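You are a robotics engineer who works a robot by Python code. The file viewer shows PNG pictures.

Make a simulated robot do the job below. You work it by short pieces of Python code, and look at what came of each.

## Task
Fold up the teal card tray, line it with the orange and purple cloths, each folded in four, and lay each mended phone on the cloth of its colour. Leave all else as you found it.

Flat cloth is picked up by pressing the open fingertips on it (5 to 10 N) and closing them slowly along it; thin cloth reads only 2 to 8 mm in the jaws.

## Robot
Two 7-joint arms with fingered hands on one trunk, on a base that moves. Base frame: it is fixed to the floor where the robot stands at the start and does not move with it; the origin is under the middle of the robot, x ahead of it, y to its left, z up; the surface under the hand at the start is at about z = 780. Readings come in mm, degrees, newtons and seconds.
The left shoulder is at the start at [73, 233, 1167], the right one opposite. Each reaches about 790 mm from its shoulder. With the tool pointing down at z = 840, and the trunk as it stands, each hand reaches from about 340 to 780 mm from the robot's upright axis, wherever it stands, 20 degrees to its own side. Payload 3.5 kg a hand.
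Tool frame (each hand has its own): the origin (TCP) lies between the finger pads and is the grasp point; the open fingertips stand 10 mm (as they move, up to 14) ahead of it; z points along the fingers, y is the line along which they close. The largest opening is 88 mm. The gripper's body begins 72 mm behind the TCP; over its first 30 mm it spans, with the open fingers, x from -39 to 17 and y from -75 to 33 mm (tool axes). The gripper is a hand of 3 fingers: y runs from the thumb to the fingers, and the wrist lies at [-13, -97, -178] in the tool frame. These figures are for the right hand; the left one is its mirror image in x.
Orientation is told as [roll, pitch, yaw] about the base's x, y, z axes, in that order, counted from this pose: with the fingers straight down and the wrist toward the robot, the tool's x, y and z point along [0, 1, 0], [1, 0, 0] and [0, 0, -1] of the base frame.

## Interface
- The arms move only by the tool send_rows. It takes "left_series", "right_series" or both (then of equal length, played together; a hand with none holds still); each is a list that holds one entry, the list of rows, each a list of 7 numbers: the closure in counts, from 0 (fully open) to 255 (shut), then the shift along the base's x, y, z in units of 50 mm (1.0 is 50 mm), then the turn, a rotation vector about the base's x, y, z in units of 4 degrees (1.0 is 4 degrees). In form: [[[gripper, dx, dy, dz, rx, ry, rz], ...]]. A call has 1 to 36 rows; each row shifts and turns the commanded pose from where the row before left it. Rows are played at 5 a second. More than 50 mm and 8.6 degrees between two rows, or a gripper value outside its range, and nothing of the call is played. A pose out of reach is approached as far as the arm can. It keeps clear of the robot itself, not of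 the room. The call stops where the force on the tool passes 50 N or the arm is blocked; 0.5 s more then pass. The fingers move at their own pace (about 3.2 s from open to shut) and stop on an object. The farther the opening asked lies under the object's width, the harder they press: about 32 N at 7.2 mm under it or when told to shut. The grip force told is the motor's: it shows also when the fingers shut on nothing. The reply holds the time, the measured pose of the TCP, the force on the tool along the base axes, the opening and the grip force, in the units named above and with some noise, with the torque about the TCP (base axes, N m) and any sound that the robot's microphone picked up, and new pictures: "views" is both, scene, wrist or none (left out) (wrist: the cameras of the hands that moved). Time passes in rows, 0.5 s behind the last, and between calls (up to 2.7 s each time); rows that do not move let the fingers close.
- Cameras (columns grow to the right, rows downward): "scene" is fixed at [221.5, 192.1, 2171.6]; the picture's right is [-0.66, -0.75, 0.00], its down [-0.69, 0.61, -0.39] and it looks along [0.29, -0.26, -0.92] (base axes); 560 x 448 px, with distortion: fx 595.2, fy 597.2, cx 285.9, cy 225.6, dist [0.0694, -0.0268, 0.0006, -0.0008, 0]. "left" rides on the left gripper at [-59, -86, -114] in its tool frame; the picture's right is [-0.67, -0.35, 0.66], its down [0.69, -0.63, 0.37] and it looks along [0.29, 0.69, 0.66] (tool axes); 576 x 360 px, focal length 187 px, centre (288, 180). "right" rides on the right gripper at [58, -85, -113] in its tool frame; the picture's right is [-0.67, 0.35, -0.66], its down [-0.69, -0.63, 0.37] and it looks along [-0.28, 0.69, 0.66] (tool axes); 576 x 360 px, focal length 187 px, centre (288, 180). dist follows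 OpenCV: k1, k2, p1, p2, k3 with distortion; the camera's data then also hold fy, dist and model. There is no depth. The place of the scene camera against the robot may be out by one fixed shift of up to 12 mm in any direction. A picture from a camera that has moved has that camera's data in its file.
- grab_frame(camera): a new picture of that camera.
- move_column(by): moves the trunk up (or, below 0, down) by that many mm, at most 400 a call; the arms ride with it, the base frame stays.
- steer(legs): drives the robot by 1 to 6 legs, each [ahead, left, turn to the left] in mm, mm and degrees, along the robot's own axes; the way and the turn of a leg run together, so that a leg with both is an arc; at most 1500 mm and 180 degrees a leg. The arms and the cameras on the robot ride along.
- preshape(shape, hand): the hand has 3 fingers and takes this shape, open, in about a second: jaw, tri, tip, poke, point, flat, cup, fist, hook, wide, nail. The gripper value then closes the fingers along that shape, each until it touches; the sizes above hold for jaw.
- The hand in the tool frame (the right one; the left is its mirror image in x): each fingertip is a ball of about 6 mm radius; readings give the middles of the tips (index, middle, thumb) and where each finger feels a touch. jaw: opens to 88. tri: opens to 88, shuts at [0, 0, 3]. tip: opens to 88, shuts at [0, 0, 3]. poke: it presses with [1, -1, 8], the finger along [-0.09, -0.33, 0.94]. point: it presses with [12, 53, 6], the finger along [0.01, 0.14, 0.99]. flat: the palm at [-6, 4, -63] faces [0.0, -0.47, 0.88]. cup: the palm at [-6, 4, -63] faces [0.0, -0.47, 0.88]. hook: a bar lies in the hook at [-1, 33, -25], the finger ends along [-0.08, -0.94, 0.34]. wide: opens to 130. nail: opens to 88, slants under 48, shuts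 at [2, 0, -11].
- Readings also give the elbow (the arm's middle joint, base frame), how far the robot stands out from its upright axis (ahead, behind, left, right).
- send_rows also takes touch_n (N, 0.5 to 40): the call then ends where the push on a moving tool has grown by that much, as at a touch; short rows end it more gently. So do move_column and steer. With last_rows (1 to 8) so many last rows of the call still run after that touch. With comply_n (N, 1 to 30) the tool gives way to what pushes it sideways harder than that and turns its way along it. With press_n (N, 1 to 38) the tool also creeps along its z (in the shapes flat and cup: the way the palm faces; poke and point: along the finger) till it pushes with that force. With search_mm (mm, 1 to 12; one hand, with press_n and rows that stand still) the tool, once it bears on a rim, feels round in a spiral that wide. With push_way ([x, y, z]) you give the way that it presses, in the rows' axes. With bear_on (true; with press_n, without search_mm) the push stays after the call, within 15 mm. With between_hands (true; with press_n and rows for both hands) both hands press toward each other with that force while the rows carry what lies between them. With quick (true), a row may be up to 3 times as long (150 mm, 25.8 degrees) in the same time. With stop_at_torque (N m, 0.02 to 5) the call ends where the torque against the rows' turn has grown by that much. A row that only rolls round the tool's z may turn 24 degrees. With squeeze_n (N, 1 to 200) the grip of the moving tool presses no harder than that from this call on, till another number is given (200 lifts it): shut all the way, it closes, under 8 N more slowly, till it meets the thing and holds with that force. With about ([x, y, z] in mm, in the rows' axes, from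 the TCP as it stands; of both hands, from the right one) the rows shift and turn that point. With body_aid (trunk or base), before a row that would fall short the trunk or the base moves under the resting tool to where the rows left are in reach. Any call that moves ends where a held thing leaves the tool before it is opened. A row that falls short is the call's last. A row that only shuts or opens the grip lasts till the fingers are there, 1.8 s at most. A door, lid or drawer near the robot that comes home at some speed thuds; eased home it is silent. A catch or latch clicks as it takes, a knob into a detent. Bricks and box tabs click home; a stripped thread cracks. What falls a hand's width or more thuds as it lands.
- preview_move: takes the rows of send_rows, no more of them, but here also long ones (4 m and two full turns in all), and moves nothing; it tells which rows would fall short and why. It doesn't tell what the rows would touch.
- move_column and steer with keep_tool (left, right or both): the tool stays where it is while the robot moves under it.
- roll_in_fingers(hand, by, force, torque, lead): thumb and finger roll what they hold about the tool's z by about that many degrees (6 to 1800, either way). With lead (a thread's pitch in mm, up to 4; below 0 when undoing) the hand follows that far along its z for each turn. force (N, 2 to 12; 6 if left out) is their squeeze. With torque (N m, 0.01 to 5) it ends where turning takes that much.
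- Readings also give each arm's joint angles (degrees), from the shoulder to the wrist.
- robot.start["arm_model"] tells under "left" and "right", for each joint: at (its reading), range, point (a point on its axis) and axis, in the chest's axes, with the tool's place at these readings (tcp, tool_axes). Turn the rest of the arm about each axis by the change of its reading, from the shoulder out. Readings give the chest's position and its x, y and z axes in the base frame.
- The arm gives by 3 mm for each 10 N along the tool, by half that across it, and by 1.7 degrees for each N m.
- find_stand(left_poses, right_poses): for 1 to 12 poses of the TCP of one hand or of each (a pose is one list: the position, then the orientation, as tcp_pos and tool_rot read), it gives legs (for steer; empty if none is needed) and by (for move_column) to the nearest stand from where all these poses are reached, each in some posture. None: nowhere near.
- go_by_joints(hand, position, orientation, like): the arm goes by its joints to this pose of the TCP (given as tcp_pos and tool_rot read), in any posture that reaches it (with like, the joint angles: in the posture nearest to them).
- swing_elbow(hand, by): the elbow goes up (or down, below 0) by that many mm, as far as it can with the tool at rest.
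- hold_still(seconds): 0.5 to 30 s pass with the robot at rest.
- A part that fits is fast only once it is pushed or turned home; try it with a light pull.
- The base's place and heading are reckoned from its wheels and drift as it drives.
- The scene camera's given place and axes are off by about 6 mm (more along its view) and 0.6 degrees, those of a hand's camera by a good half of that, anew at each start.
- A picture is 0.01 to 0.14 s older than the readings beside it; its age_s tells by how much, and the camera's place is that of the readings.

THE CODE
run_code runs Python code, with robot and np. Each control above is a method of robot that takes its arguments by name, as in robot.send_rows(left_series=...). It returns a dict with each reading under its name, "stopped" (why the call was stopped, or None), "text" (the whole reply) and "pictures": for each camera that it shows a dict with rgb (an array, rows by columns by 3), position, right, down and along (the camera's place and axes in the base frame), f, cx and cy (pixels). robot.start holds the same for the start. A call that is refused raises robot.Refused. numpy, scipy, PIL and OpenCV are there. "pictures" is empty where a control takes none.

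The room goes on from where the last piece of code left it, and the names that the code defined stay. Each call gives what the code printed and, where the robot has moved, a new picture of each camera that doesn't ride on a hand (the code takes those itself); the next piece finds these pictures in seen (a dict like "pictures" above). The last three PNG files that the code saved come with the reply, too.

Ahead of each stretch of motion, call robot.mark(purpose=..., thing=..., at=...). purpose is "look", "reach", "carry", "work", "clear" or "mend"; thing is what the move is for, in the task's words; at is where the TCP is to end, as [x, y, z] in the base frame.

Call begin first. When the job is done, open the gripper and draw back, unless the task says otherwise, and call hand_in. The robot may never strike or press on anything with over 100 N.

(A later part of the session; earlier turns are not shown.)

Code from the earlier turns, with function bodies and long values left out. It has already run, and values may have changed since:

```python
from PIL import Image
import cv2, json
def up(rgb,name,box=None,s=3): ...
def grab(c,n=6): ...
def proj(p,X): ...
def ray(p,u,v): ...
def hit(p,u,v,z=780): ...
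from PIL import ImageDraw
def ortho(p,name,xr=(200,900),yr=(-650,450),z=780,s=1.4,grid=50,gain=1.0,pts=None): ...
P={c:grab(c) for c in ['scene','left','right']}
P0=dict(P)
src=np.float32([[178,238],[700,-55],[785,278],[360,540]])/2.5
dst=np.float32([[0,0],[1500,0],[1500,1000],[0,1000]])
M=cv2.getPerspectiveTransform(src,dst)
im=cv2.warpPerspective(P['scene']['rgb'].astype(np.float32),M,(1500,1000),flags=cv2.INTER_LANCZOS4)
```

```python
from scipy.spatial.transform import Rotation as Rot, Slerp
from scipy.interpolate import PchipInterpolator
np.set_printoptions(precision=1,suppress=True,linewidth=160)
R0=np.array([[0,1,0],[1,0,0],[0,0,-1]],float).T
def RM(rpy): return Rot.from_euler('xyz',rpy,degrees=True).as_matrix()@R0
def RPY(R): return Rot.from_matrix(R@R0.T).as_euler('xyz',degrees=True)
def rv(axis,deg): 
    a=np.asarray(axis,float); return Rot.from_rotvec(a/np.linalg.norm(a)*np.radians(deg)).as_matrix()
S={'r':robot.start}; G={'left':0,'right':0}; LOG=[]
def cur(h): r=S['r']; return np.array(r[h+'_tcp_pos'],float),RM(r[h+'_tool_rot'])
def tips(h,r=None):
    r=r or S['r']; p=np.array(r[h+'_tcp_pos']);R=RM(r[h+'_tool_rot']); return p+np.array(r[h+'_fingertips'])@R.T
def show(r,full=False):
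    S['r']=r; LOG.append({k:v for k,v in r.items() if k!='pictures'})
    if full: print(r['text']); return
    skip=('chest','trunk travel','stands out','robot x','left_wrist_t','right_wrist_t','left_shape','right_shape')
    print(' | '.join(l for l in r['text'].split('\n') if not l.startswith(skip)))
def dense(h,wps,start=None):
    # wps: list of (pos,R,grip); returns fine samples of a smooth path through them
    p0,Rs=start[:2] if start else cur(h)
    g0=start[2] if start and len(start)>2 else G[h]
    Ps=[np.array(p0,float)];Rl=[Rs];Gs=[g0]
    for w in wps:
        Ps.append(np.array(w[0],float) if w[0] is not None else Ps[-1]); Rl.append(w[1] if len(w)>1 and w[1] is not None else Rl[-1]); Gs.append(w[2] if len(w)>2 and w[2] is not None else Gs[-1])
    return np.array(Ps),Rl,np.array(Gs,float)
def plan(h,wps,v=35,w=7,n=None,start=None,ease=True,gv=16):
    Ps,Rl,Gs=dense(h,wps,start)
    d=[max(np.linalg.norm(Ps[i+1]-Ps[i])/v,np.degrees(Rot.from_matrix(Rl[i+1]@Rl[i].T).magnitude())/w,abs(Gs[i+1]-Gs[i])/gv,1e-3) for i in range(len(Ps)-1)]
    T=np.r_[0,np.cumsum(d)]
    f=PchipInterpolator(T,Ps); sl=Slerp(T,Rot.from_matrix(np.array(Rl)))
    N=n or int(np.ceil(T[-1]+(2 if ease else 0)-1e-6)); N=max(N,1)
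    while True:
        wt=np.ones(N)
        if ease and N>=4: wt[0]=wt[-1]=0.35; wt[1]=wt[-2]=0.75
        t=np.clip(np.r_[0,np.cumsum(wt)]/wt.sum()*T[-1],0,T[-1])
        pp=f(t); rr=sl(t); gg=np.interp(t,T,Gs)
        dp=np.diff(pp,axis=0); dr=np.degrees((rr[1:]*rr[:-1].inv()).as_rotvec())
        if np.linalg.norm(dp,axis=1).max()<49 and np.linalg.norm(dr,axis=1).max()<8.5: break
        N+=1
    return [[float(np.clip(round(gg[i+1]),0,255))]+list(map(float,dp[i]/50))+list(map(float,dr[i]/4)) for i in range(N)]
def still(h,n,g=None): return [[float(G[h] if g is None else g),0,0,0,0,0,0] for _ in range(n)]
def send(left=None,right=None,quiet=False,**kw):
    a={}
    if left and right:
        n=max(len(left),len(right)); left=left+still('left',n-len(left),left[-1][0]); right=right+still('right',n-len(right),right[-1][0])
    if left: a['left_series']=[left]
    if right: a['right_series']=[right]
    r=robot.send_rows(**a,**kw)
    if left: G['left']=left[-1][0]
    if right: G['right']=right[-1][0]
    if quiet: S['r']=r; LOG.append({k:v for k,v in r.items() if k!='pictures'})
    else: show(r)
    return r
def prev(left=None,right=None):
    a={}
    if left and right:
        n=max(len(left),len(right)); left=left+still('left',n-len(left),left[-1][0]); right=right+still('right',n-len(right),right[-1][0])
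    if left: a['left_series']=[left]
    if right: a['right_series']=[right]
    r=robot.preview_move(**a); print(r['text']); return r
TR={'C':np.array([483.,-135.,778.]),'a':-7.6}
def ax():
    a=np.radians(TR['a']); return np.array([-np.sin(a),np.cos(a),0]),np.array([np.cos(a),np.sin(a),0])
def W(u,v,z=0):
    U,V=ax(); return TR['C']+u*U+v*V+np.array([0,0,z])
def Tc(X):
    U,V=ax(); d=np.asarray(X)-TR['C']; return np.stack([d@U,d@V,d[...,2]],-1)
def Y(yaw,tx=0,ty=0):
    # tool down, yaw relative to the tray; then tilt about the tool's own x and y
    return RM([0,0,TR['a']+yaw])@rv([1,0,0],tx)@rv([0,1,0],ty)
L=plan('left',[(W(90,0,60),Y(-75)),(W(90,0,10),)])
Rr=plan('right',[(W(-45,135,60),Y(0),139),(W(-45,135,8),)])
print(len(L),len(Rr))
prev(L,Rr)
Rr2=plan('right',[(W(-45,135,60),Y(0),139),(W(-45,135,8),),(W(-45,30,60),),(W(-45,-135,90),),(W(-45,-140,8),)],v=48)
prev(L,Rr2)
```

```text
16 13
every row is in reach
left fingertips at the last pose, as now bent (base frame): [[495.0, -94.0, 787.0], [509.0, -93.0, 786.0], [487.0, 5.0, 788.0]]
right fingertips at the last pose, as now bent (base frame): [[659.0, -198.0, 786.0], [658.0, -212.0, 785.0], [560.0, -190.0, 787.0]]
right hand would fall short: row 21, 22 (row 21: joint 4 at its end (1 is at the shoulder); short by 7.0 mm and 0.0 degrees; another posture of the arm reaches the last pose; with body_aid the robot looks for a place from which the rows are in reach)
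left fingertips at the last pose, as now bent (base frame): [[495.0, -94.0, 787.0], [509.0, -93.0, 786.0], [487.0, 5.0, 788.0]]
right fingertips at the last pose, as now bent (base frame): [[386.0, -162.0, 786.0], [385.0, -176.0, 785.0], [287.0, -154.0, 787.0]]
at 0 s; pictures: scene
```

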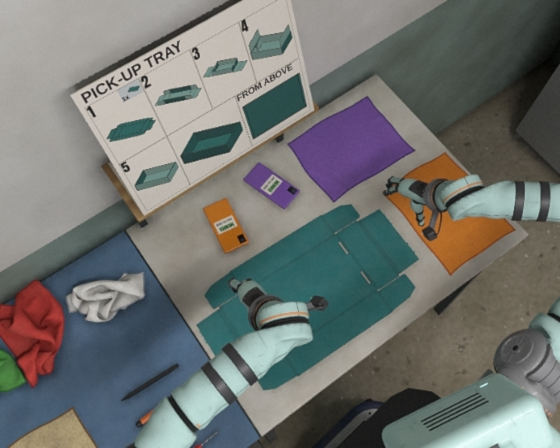

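```python
Rr=plan('right',[(W(-90,0,60),Y(75)),(W(-90,0,10),)])
L=plan('left',[(W(45,135,60),Y(0),139),(W(45,135,8),),(W(45,30,60),),(W(45,-135,90),),(W(45,-140,8),),(W(45,-30,50),)],v=48)
print(len(L),len(Rr))
prev(L,Rr)
L=plan('left',[(W(255,0,60),Y(-90),139),(W(255,0,8),),(W(130,0,130),),(W(80,0,60),)],v=48)
prev(L,Rr)
L=plan('left',[(W(90,0,60),Y(-75)),(W(90,0,10),)])
Rr=plan('right',[(W(-255,0,60),Y(90),139),(W(-255,0,8),),(W(-130,0,130),),(W(-80,0,60),)],v=48)
prev(L,Rr)
```

```text
28 14
every row is in reach
left fingertips at the last pose, as now bent (base frame): [[506.0, -97.0, 828.0], [509.0, -83.0, 827.0], [408.0, -79.0, 828.0]]
right fingertips at the last pose, as now bent (base frame): [[484.0, -176.0, 788.0], [497.0, -181.0, 787.0], [451.0, -269.0, 789.0]]
every row is in reach
left fingertips at the last pose, as now bent (base frame): [[481.0, -103.0, 837.0], [495.0, -105.0, 836.0], [499.0, -5.0, 839.0]]
right fingertips at the last pose, as now bent (base frame): [[484.0, -176.0, 788.0], [497.0, -181.0, 787.0], [451.0, -269.0, 789.0]]
every row is in reach
left fingertips at the last pose, as now bent (base frame): [[495.0, -94.0, 787.0], [509.0, -93.0, 786.0], [487.0, 5.0, 788.0]]
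right fingertips at the last pose, as now bent (base frame): [[473.0, -164.0, 838.0], [487.0, -165.0, 837.0], [465.0, -263.0, 839.0]]
at 0 s; pictures: scene
```

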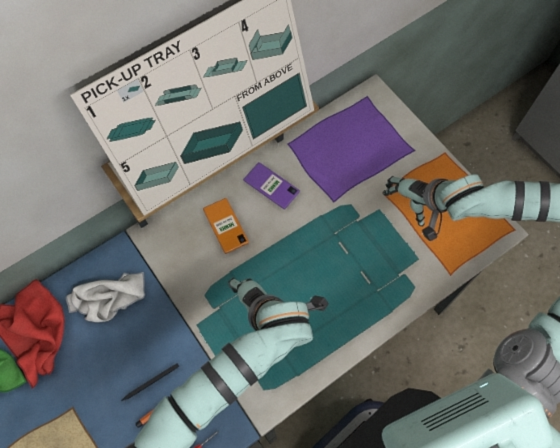

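```python
robot.mark(purpose='reach',thing='teal card tray',at=W(45,135,45).tolist())
show(robot.preshape(shape='nail',hand='left'))
show(robot.preshape(shape='poke',hand='right'))
L=plan('left',[(W(45,135,45),Y(0),145)],n=14)
Rr=plan('right',[(W(-85,0,35),Y(80))],n=14)
r=send(L,Rr)
P={c:grab(c) for c in ['scene','left','right']}
up(P['left']['rgb']*1.3,'l.png',s=2.5) if False else None
def upg(p,name,box=None,s=2.5,gain=1.4): up(np.clip(p['rgb']*gain,0,255),name,box,s)
upg(P['left'],'l.png');upg(P['right'],'r.png')
```

```text
t: 0.9 | left_tcp_pos: [469.8, 29.8, 1083.8] | left_tool_rot: [0.1, 0.2, -0.1] | left_force: [-1.5, 0.1, -0.1] | left_finger_gap: 88.0 | left_grasp_force: 0.2 | left_fingertips: [[-0.9, 49.0, 2.1], [7.6, -2.8, -35.0], [-0.7, -50.3, 0.9]] | left_joint angles: [105.8, 47.3, -70.0, 114.9, 106.6, -112.0, 126.6] | left_elbow: [348.0, 330.0, 1249.0] | right_tcp_pos: [444.2, -358.1, 1001.3] | right_tool_rot: [0.1, 0.1, 0.0] | right_force: [0.1, 0.1, 0.1] | right_finger_gap: 87.8 | right_grasp_force: 0.0 | right_fingertips: [[4.6, 48.5, 1.5], [-9.0, 50.0, 3.1], [0.0, -49.8, 1.2]] | right_joint angles: [43.2, 106.3, -36.7, 127.9, 89.3, -60.9, 68.4] | right_elbow: [109.0, -526.0, 1233.0]
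t: 2.5 | left_tcp_pos: [469.7, 29.8, 1083.8] | left_tool_rot: [0.1, 0.2, -0.1] | left_force: [-1.5, 0.0, -0.1] | left_finger_gap: 88.0 | left_grasp_force: 0.0 | left_fingertips: [[0.4, 49.1, 1.9], [7.9, -3.0, -39.3], [-0.7, -50.3, 0.9]] | left_joint angles: [105.8, 47.3, -70.0, 114.9, 106.6, -112.0, 126.6] | left_elbow: [348.0, 330.0, 1249.0] | right_tcp_pos: [444.2, -358.0, 1001.3] | right_tool_rot: [0.1, 0.1, 0.0] | right_force: [0.0, 0.1, 0.1] | right_finger_gap: 0.0 | right_grasp_force: 0.1 | right_fingertips: [[1.1, 5.6, 3.9], [-8.9, -1.7, -33.9], [8.9, 1.5, -33.6]] | right_joint angles: [43.2, 106.3, -36.7, 127.9, 89.3, -60.9, 68.4] | right_elbow: [109.0, -526.0, 1233.0]
t: 6.6 | left_tcp_pos: [620.7, -106.4, 824.5] | left_tool_rot: [-0.1, -0.2, -7.5] | left_force: [0.5, -1.0, -2.7] | left_finger_gap: 39.8 | left_grasp_force: 0.0 | left_fingertips: [[-1.0, 25.2, -10.5], [7.9, -3.0, -39.3], [-0.3, -26.0, -12.3]] | left_joint angles: [85.0, 1.5, -76.4, 41.2, 62.8, -65.4, 80.8] | left_elbow: [345.0, 137.0, 1073.0] | right_tcp_pos: [471.8, -218.8, 814.9] | right_tool_rot: [0.1, -0.1, 72.4] | right_force: [0.3, -0.2, -0.2] | right_finger_gap: 0.0 | right_grasp_force: 0.1 | right_fingertips: [[1.8, 0.8, 2.6], [-8.8, -3.8, -39.0], [5.2, -2.9, -34.3]] | right_joint angles: [43.7, 63.8, -48.1, 99.9, 109.1, -60.2, -25.4] | right_elbow: [220.0, -477.0, 1046.0] | left joints allow a turn about the tool's z of: [40.0, -20.0] | right joints allow a turn about the tool's z of: [130.0, -120.0]
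at 7 s; pictures: scene, l.png, r.png
```

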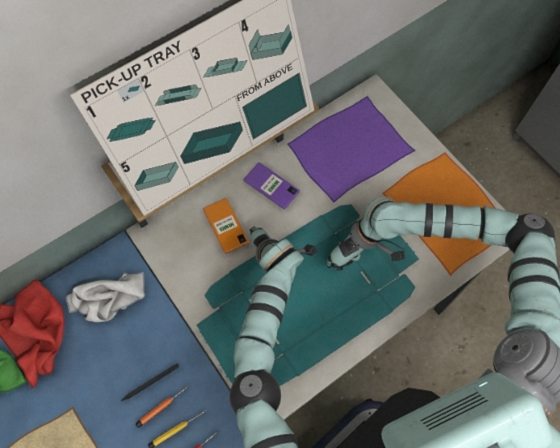

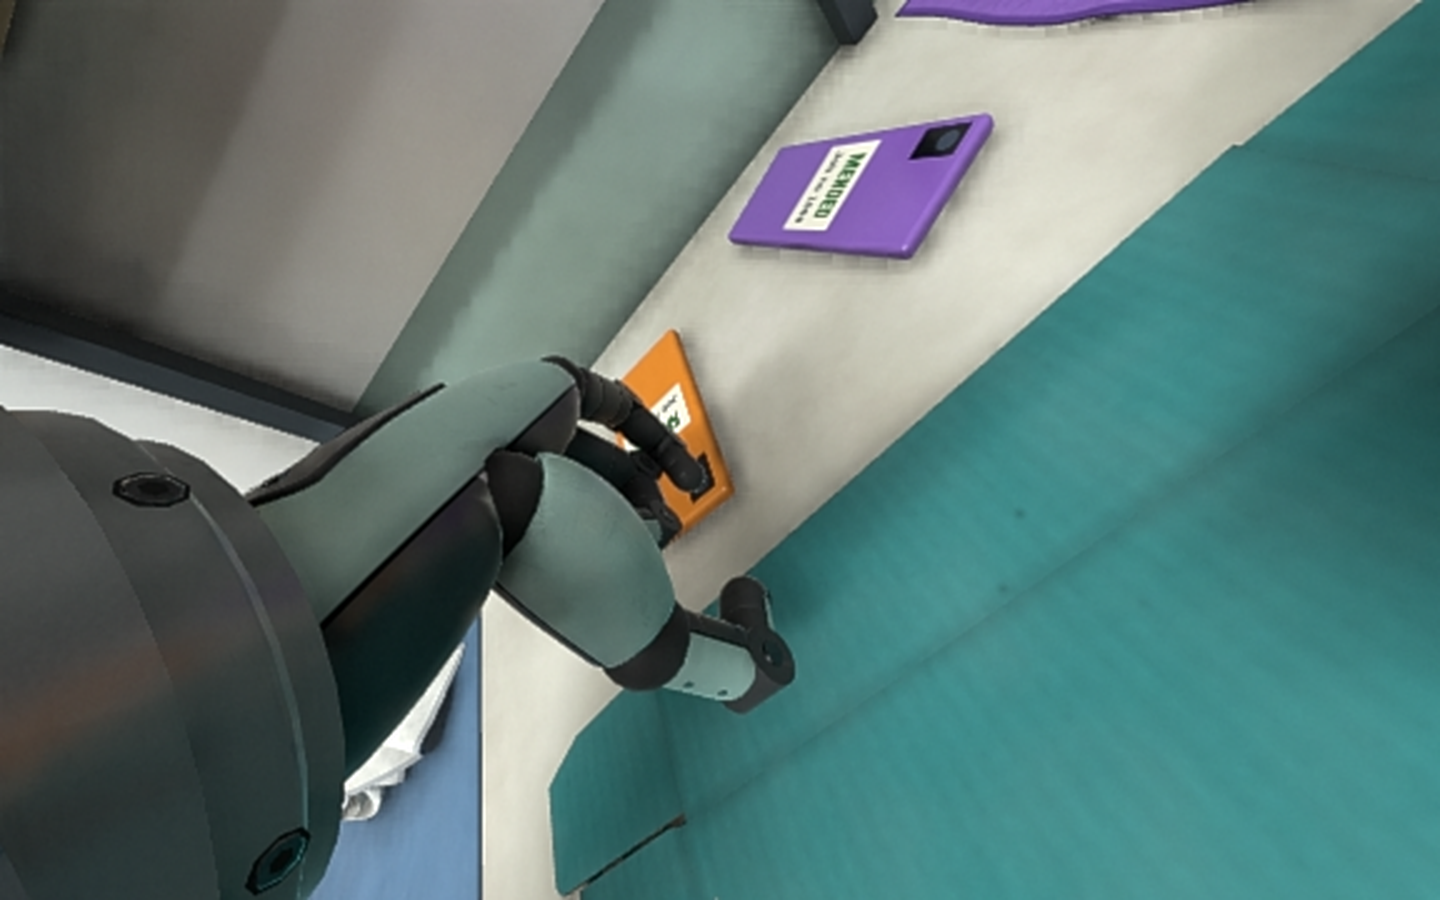

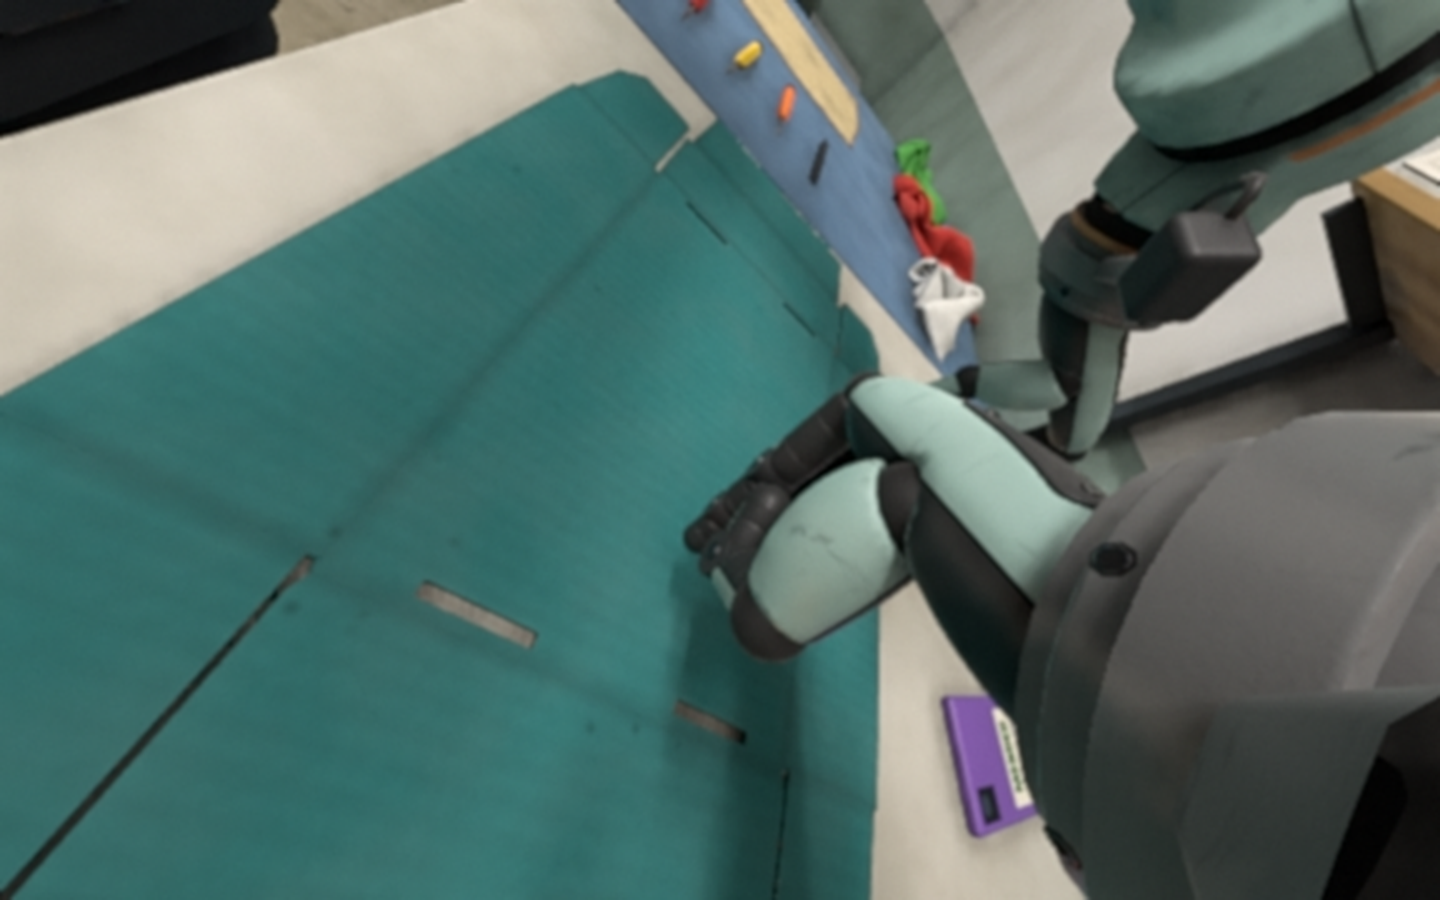

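```python
P1=dict(P)
upg(P['left'],'l.png',box=(230,150,350,300),s=8,gain=2.2)
ortho(P['left'],'lo.png',xr=(480,860),yr=(-330,130),s=3,gain=1.5,grid=20,z=780,pts=[W(u,v) for u in(-138,138) for v in(-87.5,87.5,150,-150)])
ortho(P['right'],'r.png',xr=(300,680),yr=(-350,160),s=3,gain=1.5,grid=20,z=780,pts=[W(u,v) for u in(-138,138) for v in(-87.5,87.5,150,-150)])
print(tips('left'),Tc(tips('left')))
```

```text
[[ 645.5 -110.7  835.1]
 [ 618.6  -98.1  863.8]
 [ 594.8 -103.3  836.7]] [[ 45.6 157.9  57.1]
 [ 54.5 129.6  85.8]
 [ 46.2 106.7  58.7]]
at 7 s; pictures: l.png, lo.png, r.png
```

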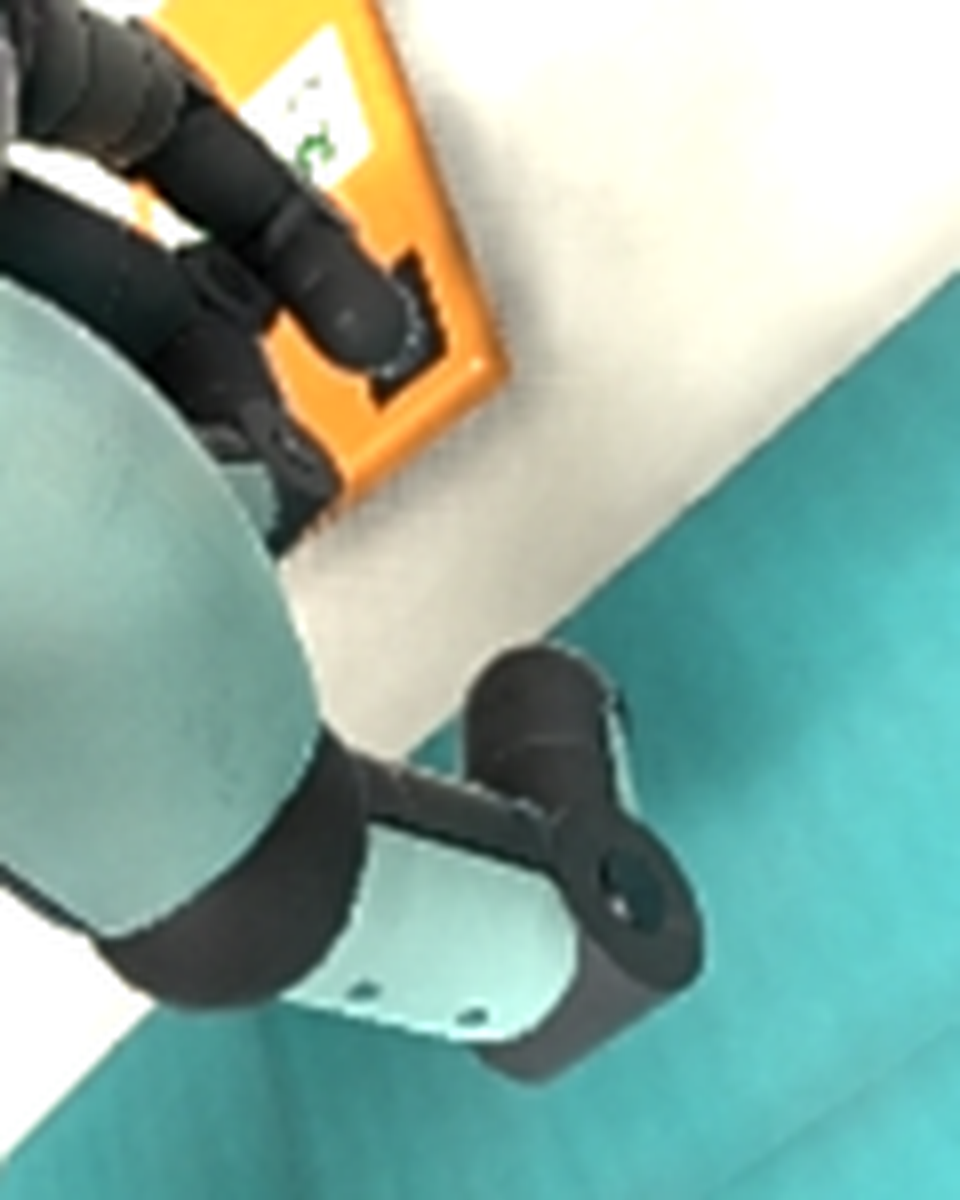

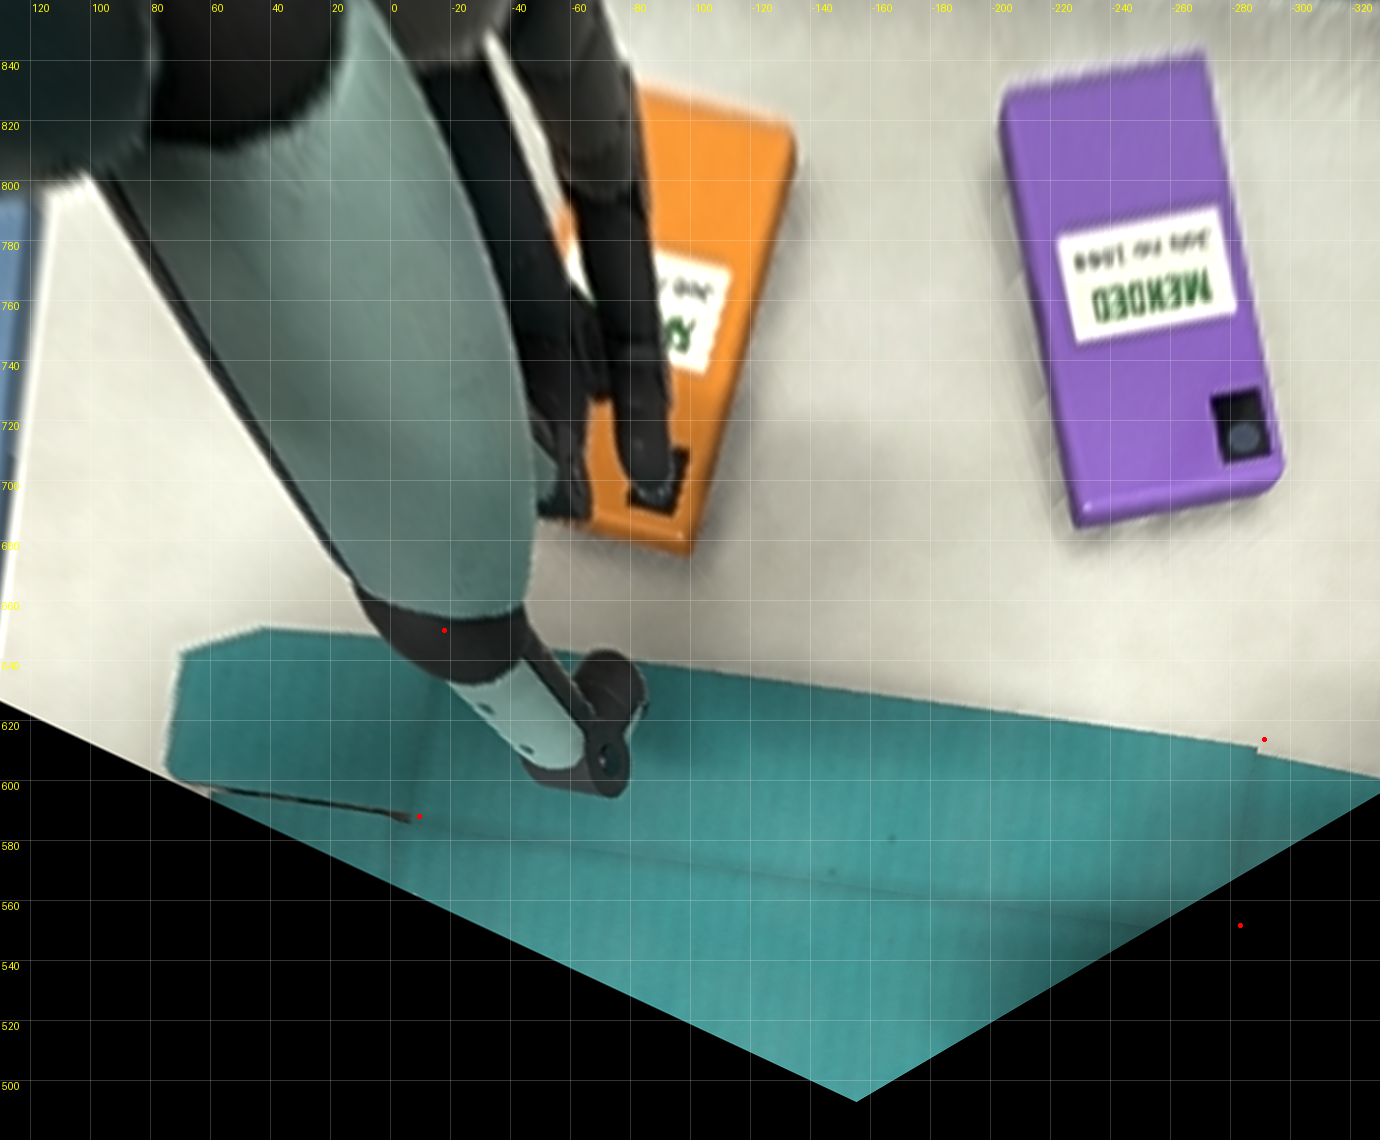

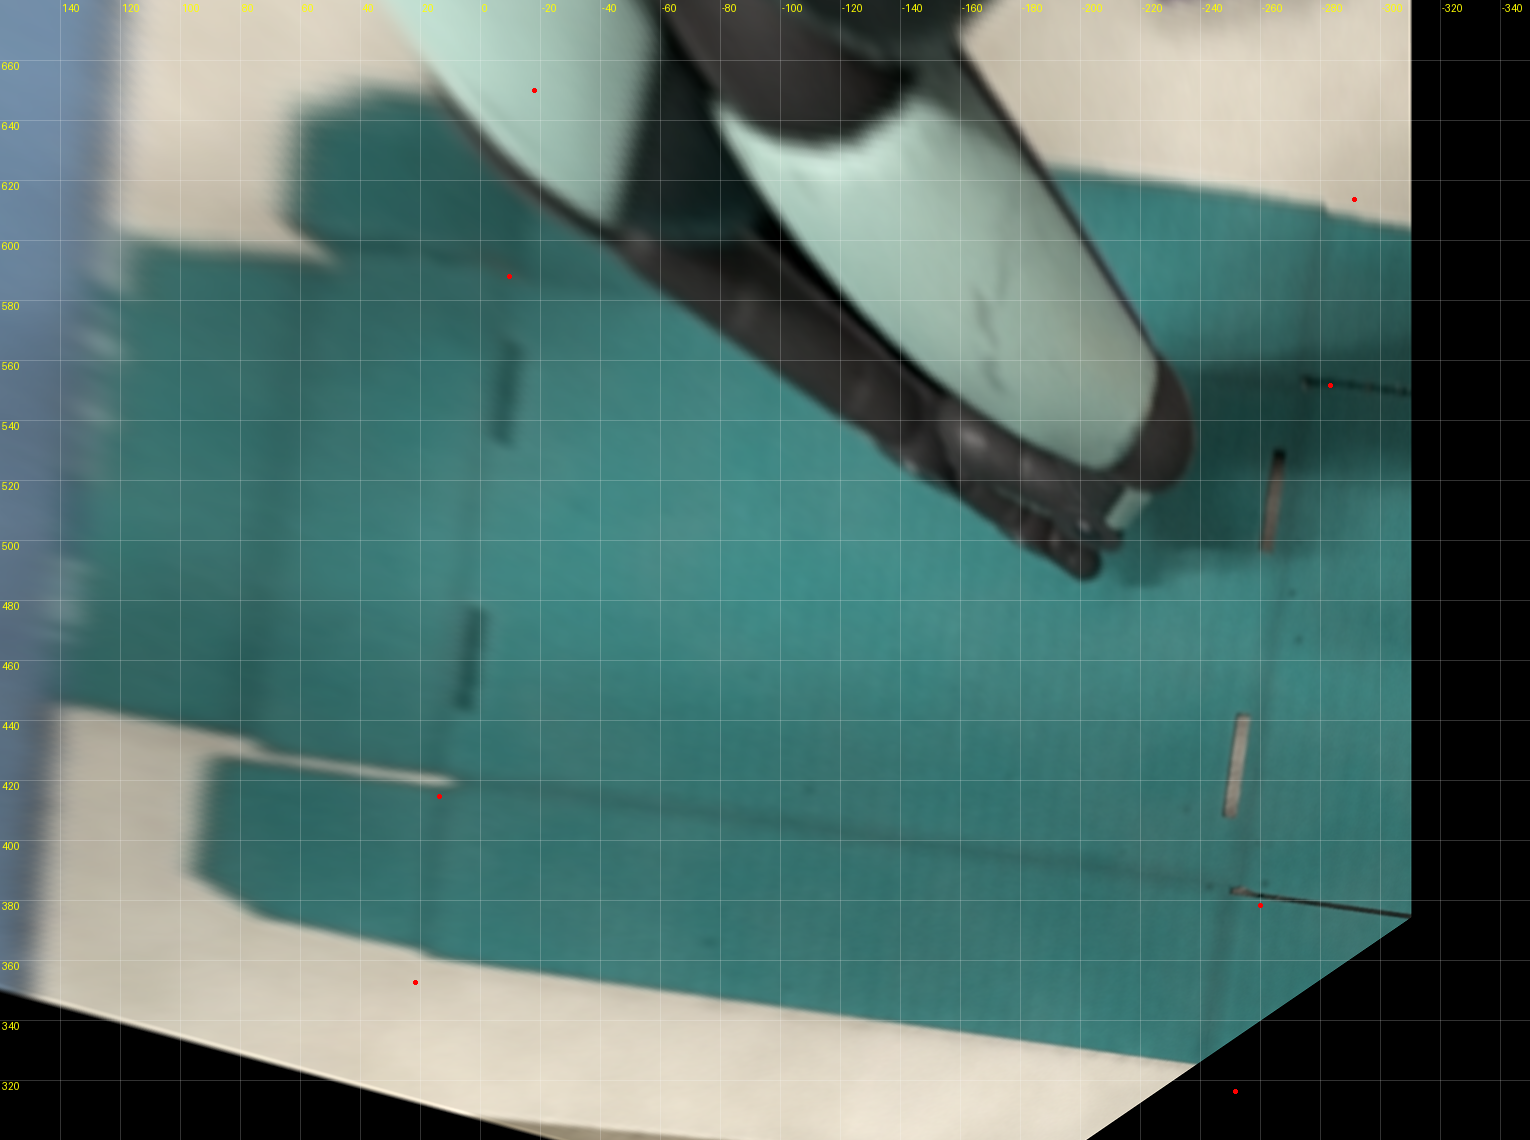

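```python
print(S['r']['chest position'],S['r']['chest axes'])
robot.mark(purpose='work',thing='teal card tray (hold the base down)',at=W(-85,0,8).tolist())
r=send(right=plan('right',[(W(-85,0,2),)],v=8,ease=False),touch_n=5)
print(tips('right'))
r=send(right=still('right',5),press_n=18,bear_on=True,push_way=[0,0,-1])
print(tips('right'))
```

```text
[15.6, -1.6, 1150.1] [[0.99, 0.0002, -0.1408], [0.0, 1.0, 0.0014], [0.1408, -0.0014, 0.99]]
t: 8.4 | left_tcp_pos: [620.6, -106.8, 824.4] | left_tool_rot: [-0.1, -0.1, -7.5] | left_force: [-0.5, -0.3, -0.5] | left_finger_gap: 39.8 | left_grasp_force: 0.0 | left_fingertips: [[-1.0, 25.2, -10.5], [7.9, -3.0, -39.3], [-0.3, -26.0, -12.3]] | left_joint angles: [85.0, 1.4, -76.4, 41.1, 62.8, -65.4, 80.8] | left_elbow: [345.0, 136.0, 1073.0] | right_tcp_pos: [471.7, -219.1, 792.3] | right_tool_rot: [0.1, -0.2, 72.4] | right_force: [0.3, 1.9, 2.1] | right_finger_gap: 0.0 | right_grasp_force: 0.1 | right_fingertips: [[1.8, 0.6, 1.7], [-8.8, -3.8, -39.0], [5.2, -2.9, -34.3]] | right_touch: [[4.3, 3.0, 9.3], -, -] | right_joint angles: [42.1, 61.7, -48.5, 97.4, 107.6, -58.8, -28.0] | right_elbow: [219.0, -472.0, 1034.0] | right joints allow a turn about the tool's z of: [150.0, -110.0] | stopped in row 5 (right hand): the force on the tool changed by as much as was asked; the commanded pose now lies on the row's line, as far along as the tool got
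[[ 470.2 -218.   790.6]
 [ 479.  -225.5  831.3]
 [ 465.9 -220.4  826.6]]
t: 9.6 | left_tcp_pos: [619.7, -106.2, 824.7] | left_tool_rot: [-0.1, -0.2, -7.5] | left_force: [0.2, 0.3, 0.3] | left_mean force: [0.09, 0.23, 0.23] | left_finger_gap: 39.8 | left_grasp_force: 0.0 | left_fingertips: [[-1.0, 25.2, -10.5], [7.9, -3.0, -39.3], [-0.3, -26.0, -12.3]] | left_joint angles: [85.0, 1.1, -76.4, 40.5, 62.9, -65.2, 80.4] | left_elbow: [345.0, 135.0, 1073.0] | right_tcp_pos: [472.3, -217.4, 791.1] | right_tool_rot: [0.0, -0.5, 72.3] | right_force: [1.8, 2.9, 18.0] | right_mean force: [1.37, 3.03, 13.72] | right_still pressing with: 18 | right_finger_gap: 0.0 | right_grasp_force: 0.1 | right_fingertips: [[2.8, -1.8, 1.3], [-8.8, -3.8, -39.0], [5.2, -2.9, -34.3]] | right_touch: [[4.2, 1.1, 7.7], -, -] | right_joint angles: [41.9, 61.2, -48.4, 96.7, 107.6, -58.6, -28.7] | right_elbow: [219.0, -471.0, 1031.0] | right joints allow a turn about the tool's z of: [150.0, -110.0]
[[ 469.1 -218.3  789.8]
 [ 479.4 -224.   830.1]
 [ 466.4 -218.9  825.4]]
at 10 s; pictures: scene
```

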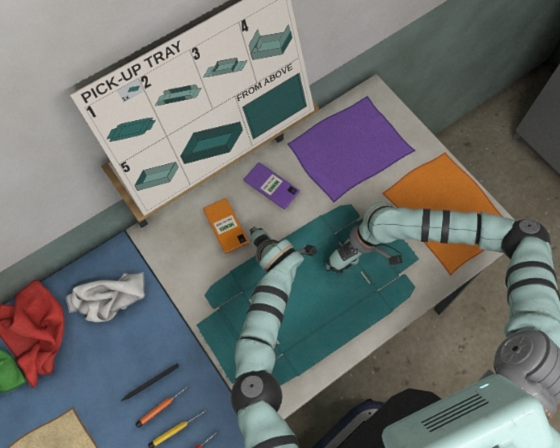

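```python
from scipy.optimize import least_squares
def o2px(p,c,r,xr,yr,s,z=780): return proj(p,[xr[1]-(r+.5)/s,yr[1]-(c+.5)/s,z])
obs=[]
def add(cam,p,xr,yr,s,d):
    for k,(c,r) in d.items(): obs.append((cam,p,k,o2px(p,c,r,xr,yr,s)))
add('left',P0['left'],(320,680),(-330,170),3,dict(wFL=(565,93),wFR=(1381,205),cFL=(543,273),cFR=(1352,390),cNL=(466,803),wNL=(440,986),sFL=(533,404),sNL=(494,678),sFR=(1324,515),e1=(314,112),e2=(395,85),k1=(1021,294),k2=(960,328),k3=(843,814),k4=(739,971),iFL=(136,242),iNL=(70,723)))
add('left',P1['left'],(480,860),(-330,130),3,dict(wFR=(1257,747),cFL=(411,820),e1=(180,653),e2=(263,627),k1=(891,839),k2=(832,872)))
add('right',P0['right'],(300,660),(-440,60),3,dict(wFL=(260,31),wFR=(1054,143),sFL=(228,334),sFR=(999,442),sNR=(963,710),cNR=(956,836),wNR=(932,1013),k1=(698,224),k5=(1025,581),k6=(991,829),k7=(934,832),k8=(912,750),iFR=(1414,396),iNR=(1350,866)))
add('right',P1['right'],(300,680),(-350,160),3,dict(sFR=(1273,502),sNR=(1237,766),sFL=(508,393),sNL=(469,658),cNR=(1230,890),cNL=(458,782),wFR=(1325,205),k5=(1298,639),k6=(1265,883),k7=(1209,886),k8=(1187,808),k3=(809,789),k4=(709,942),wNL=(430,957)))
add('scene',P0['scene'],(300,680),(-440,170),2.5,dict(wFL=(450,57),wFR=(1128,150),sFR=(1080,406),sNR=(1047,635),cNR=(1042,742),cFR=(1104,301),wNL=(346,797),wNR=(1024,891),iFR=(1435,367),iNR=(1379,768),iFL=(95,180),e1=(242,73),e2=(305,49)))
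names=sorted({o[2] for o in obs})
def corr(p,x):
    q=dict(p); A=np.stack([p['right'],p['down'],p['along']],1).astype(float)
    u_,_,vt=np.linalg.svd(A); A=u_@vt
    q['position']=np.asarray(p['position'],float)+A@x[:3]
    B=A@Rot.from_rotvec(np.radians(x[3:6])).as_matrix()
    q['right'],q['down'],q['along']=B.T
    return q
cams=['left','right','scene']
rP1=LOG[2]
tipobs=[('left',P1['left'],tips('left',rP1)[2],np.array([297.5,239.8])),('left',P1['left'],tips('left',rP1)[0],np.array([274.4,190.2])),
        ('right',P1['right'],tips('right',rP1)[0],np.array([700/2.5,537/2.5]))]
x0=np.zeros(18+2*len(names))
for i,n in enumerate(names):
    o=[o for o in obs if o[2]==n][0]; x0[18+2*i:20+2*i]=hit(o[1],*o[3],783)[:2]
def res(x):
    out=[]
    for cam,p,k,uv in obs:
        j=cams.index(cam); i=names.index(k)
        out+=list((proj(corr(p,x[6*j:6*j+6]),[*x[18+2*i:20+2*i],783])-uv)/0.6)
    for cam,p,X,uv in tipobs:
        j=cams.index(cam); out+=list((proj(corr(p,x[6*j:6*j+6]),X)-uv)/1.2)
    out+=list(x[:18]/np.array([3,3,3,.4,.4,.4]*2+[10,10,12,.6,.6,.6]))
    return np.array(out)
sol=least_squares(res,x0,loss='soft_l1'); 
with np.printoptions(precision=2):
    print(sol.x[:18].reshape(3,6)); print(np.sqrt(np.mean(sol.fun**2)), sol.fun[2*len(obs):2*len(obs)+6])
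CAL={c:sol.x[6*j:6*j+6] for j,c in enumerate(cams)}
PT={n:np.r_[sol.x[18+2*i:20+2*i],783] for i,n in enumerate(names)}
Cc=np.mean([PT[k] for k in ['wFL','wFR','wNL','wNR','sFL','sFR','sNL','sNR','iFL','iFR','iNL','iNR']],0)
d=PT['wFL']-PT['wFR']+PT['wNL']-PT['wNR']+PT['iFL']-PT['iFR']+PT['iNL']-PT['iNR']
TR['C']=np.r_[Cc[:2],781]; TR['a']=-np.degrees(np.arctan2(d[0],d[1])); print(TR)
for n in names: print(n,Tc(PT[n]))
_grab=grab
def grab(c,n=5): return corr(_grab(c,n),CAL[c])
print(Tc(tips('left')))
```

```text
[[ 0.1  -1.41  2.06 -0.14 -0.14  0.13]
 [-0.72 -2.5  -9.85  0.08 -0.02  0.04]
 [ 6.83 -1.17  8.05 -0.12  0.14 -0.05]]
0.48149465000298414 [ 0.23  1.37  1.72 -0.49  0.17  0.36]
{'C': array([ 482.3, -130.9,  781. ]), 'a': np.float64(-7.9194249288919165)}
cFL [134.   87.5   2. ]
cFR [-135.    87.5    2. ]
cNL [134.9 -87.9   2. ]
cNR [-135.5  -88.2    2. ]
e1 [216.4 130.9   2. ]
e2 [191.5 143.5   2. ]
iFL [268.5  80.5   2. ]
iFR [-268.4   80.2    2. ]
iNL [268.8 -79.9   2. ]
iNR [-268.7  -80.     2. ]
k1 [-22.1 102.8   2. ]
k2 [-4.5 89.5  2. ]
k3 [ 11.7 -74.1   2. ]
k4 [  38.6 -130.4    2. ]
k5 [-146.7    0.2    2. ]
k6 [-147.   -84.1    2. ]
k7 [-128.1  -87.8    2. ]
k8 [-117.   -62.1    2. ]
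sFL [131.7  45.8   2. ]
sFR [-131.6   45.4    2. ]
sNL [132.3 -45.8   2. ]
sNR [-131.9  -45.8    2. ]
wFL [135.2 148.5   2. ]
wFR [-135.4  148.5    2. ]
wNL [ 135.3 -148.9    2. ]
wNR [-135.8 -148.5    2. ]
[[ 42.6 157.8  54.3]
 [ 51.3 129.5  83. ]
 [ 42.9 106.6  55.9]]
at 10 s; pictures: none, as the robot has not moved
```

```python
def tip_at(h,i,X,R,ft=None):
    ft=np.array(S['r'][h+'_fingertips'][i]) if ft is None else np.array(ft)
    return np.asarray(X)-R@ft
Rn=Y(0,5)
L=plan('left',[(tip_at('left',0,W(43,161,4),Rn),Rn)],v=12)
prev(L)
Rn=Y(0,2)
L=plan('left',[(tip_at('left',0,W(43,161,4),Rn),Rn)],v=12)
prev(L)
print(S['r']['chest position'],S['r']['trunk travel left (down, up)'])
```

```text
left hand would fall short: row 5, 6 (row 5: the arm is stretched; short by 5.0 mm and 1.0 degrees; the last pose is in reach with the trunk moved by -100.0 mm; with body_aid the robot looks for a place from which the rows are in reach)
left fingertips at the last pose, as now bent (base frame): [[649.0, -111.0, 785.0], [625.0, -98.0, 816.0], [599.0, -104.0, 791.0]]
left hand would fall short: row 7 (row 7: the arm is stretched; short by 4.0 mm and 0.0 degrees; the last pose is in reach with the trunk moved by -100.0 mm; with body_aid the robot looks for a place from which the rows are in reach)
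left fingertips at the last pose, as now bent (base frame): [[648.0, -111.0, 785.0], [623.0, -98.0, 814.0], [598.0, -104.0, 788.0]]
[13.9, -0.7, 1150.3] [-227.0, 227.0]
at 10 s; pictures: scene
```

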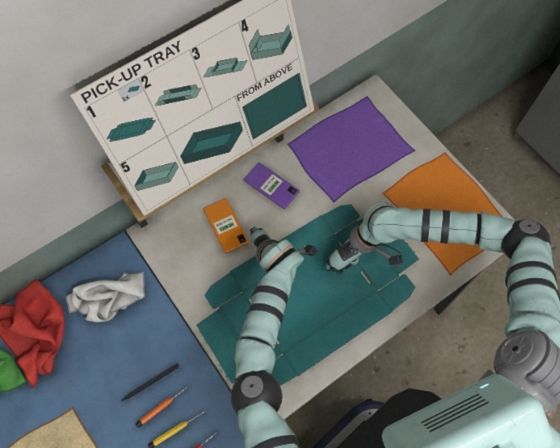

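```python
Rn=Y(0,4)
L=plan('left',[(tip_at('left',0,W(85,161,25),Rn),Rn),(tip_at('left',0,W(85,161,3),Rn),Rn)],v=15)
prev(L)
```

```text
every row is in reach
left fingertips at the last pose, as now bent (base frame): [[654.0, -69.0, 784.0], [630.0, -57.0, 814.0], [604.0, -62.0, 789.0]]
at 10 s; pictures: scene
```

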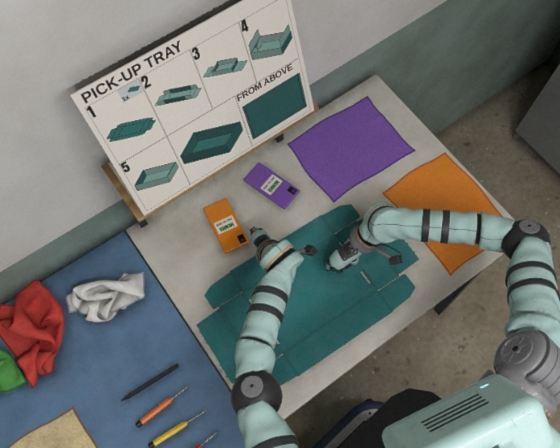

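```python
def brief(r,hs=('left','right')):
    for h in hs:
        print(h,'t',r['t'],'tcp',Tc(r[h+'_tcp_pos']),'rot',r[h+'_tool_rot'],'F',r[h+'_force'],r.get(h+'_mean force',''),'gap',r[h+'_finger_gap'],'gf',r[h+'_grasp_force'],'touch',r.get(h+'_touch'),'tips',Tc(tips(h,r)).round(1).tolist(),r.get(h+'_still pressing with',''))
    ex=[l for l in r['text'].split('\n') if not l.startswith(('left_','right_','t:','chest','trunk','stands','robot x','left joints','right joints'))]
    if ex: print('  >>',ex)
def go(left=None,right=None,hs=None,**kw):
    r=send(left,right,quiet=True,**kw); brief(r,hs or [h for h,x in(('left',left),('right',right)) if x]); return r
tg=tip_at('left',0,W(85,161,11),Rn)
robot.mark(purpose='reach',thing='teal card tray (far long wall)',at=tg.tolist())
r=go(plan('left',[(tip_at('left',0,W(80,161,25),Rn),Rn),(tg,Rn)],v=15))
r=go(still('left',8),press_n=3,push_way=[0,0,-1],hs=['left','right'])
P={c:grab(c) for c in ['left','right']}
upg(P['left'],'l.png',box=(200,120,400,320),s=5,gain=1.8);upg(P['right'],'r.png')
```

```text
left t 12.2 tcp [ 85.  136.1   2.3] rot [0.2, 4.1, -7.8] F [0.7, 0.2, 0.8]  gap 39.8 gf 0.0 touch None tips [[84.0, 161.9, 11.0], [92.8, 135.9, 41.7], [84.6, 111.0, 16.4]] 
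left t 14.2 tcp [ 85.5 136.2  -2.2] rot [0.2, 4.1, -7.8] F [0.6, 2.4, -0.5] [0.26, 1.72, 0.32] gap 39.8 gf 0.0 touch None tips [[84.6, 162.1, 6.5], [93.3, 136.0, 37.2], [85.1, 111.1, 11.9]] 
right t 14.2 tcp [-88.2   1.6  10.8] rot [0.0, -0.4, 72.4] F [-1.0, -0.2, 19.2] [-0.92, -0.16, 19.11] gap 0.0 gf 0.0 touch [[3.1, 1.3, 8.3], None, None] tips [[-88.8, -1.2, 8.4], [-93.7, 9.6, 49.8], [-90.4, -4.0, 45.1]] 18
at 14 s; pictures: scene, l.png, r.png
```

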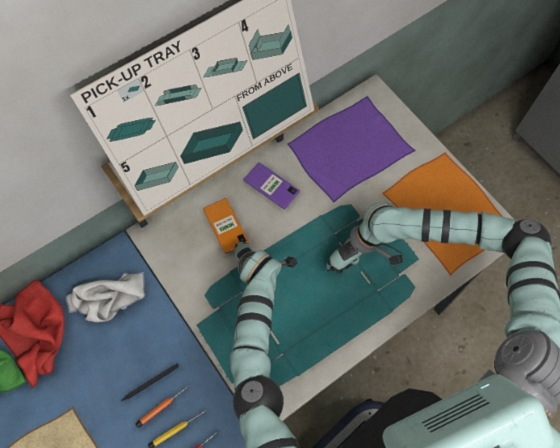

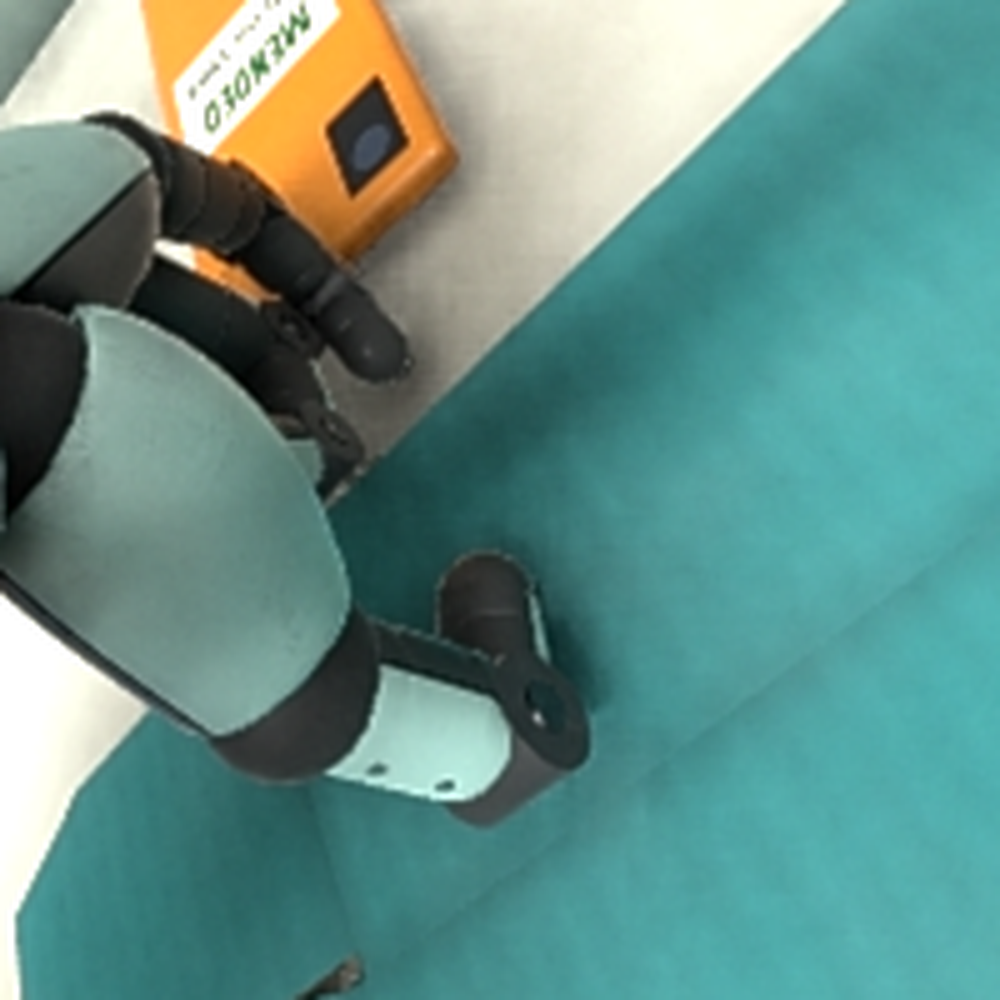

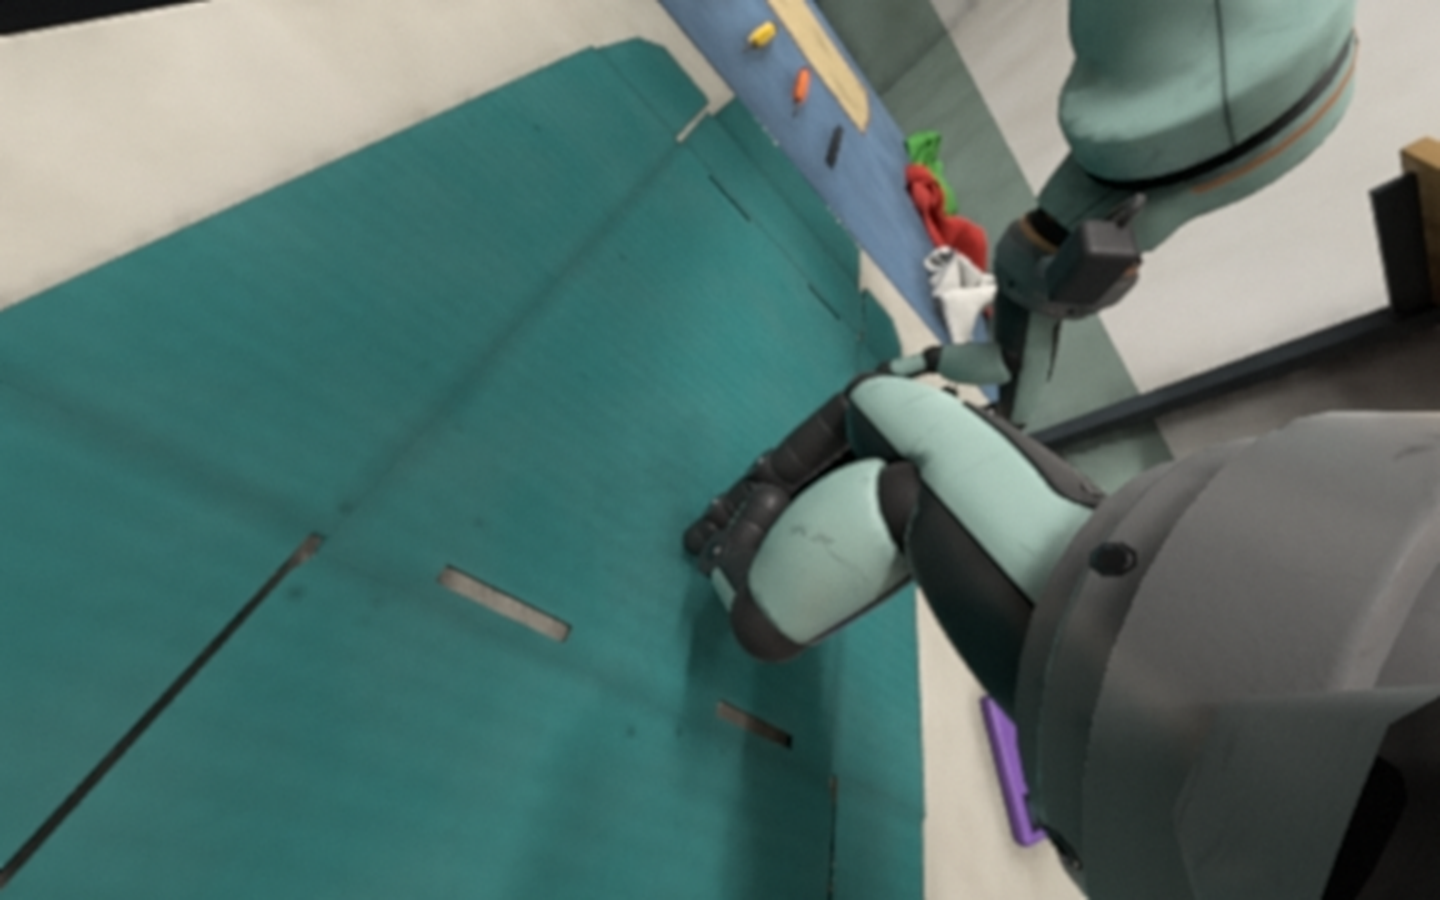

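```python
U,V=ax()
def lin(h,d,n,g=None,r=(0,0,0)):
    d=np.asarray(d,float)/n/50; r=np.asarray(r,float)/n/4
    return [[float(G[h] if g is None else g),*map(float,d),*map(float,r)] for _ in range(n)]
robot.mark(purpose='work',thing='teal card tray (far long wall)',at=W(85,128,-3).tolist())
r=go(still('left',3)+lin('left',-V*7,4),press_n=3.5,push_way=[0,0,-1])
P={c:grab(c) for c in ['left']}
upg(P['left'],'l.png',box=(240,150,340,250),s=8,gain=1.8)
```

```text
left t 16.1 tcp [ 85.1 130.1  -4.6] rot [0.1, 3.8, -7.8] F [3.2, 0.3, 4.2]  gap 40.6 gf 0.1 touch [[-3.9, 24.5, -3.9], None, None] tips [[83.6, 156.3, 3.8], [92.9, 129.7, 34.8], [84.7, 105.0, 9.4]]
at 16 s; pictures: scene, l.png
```

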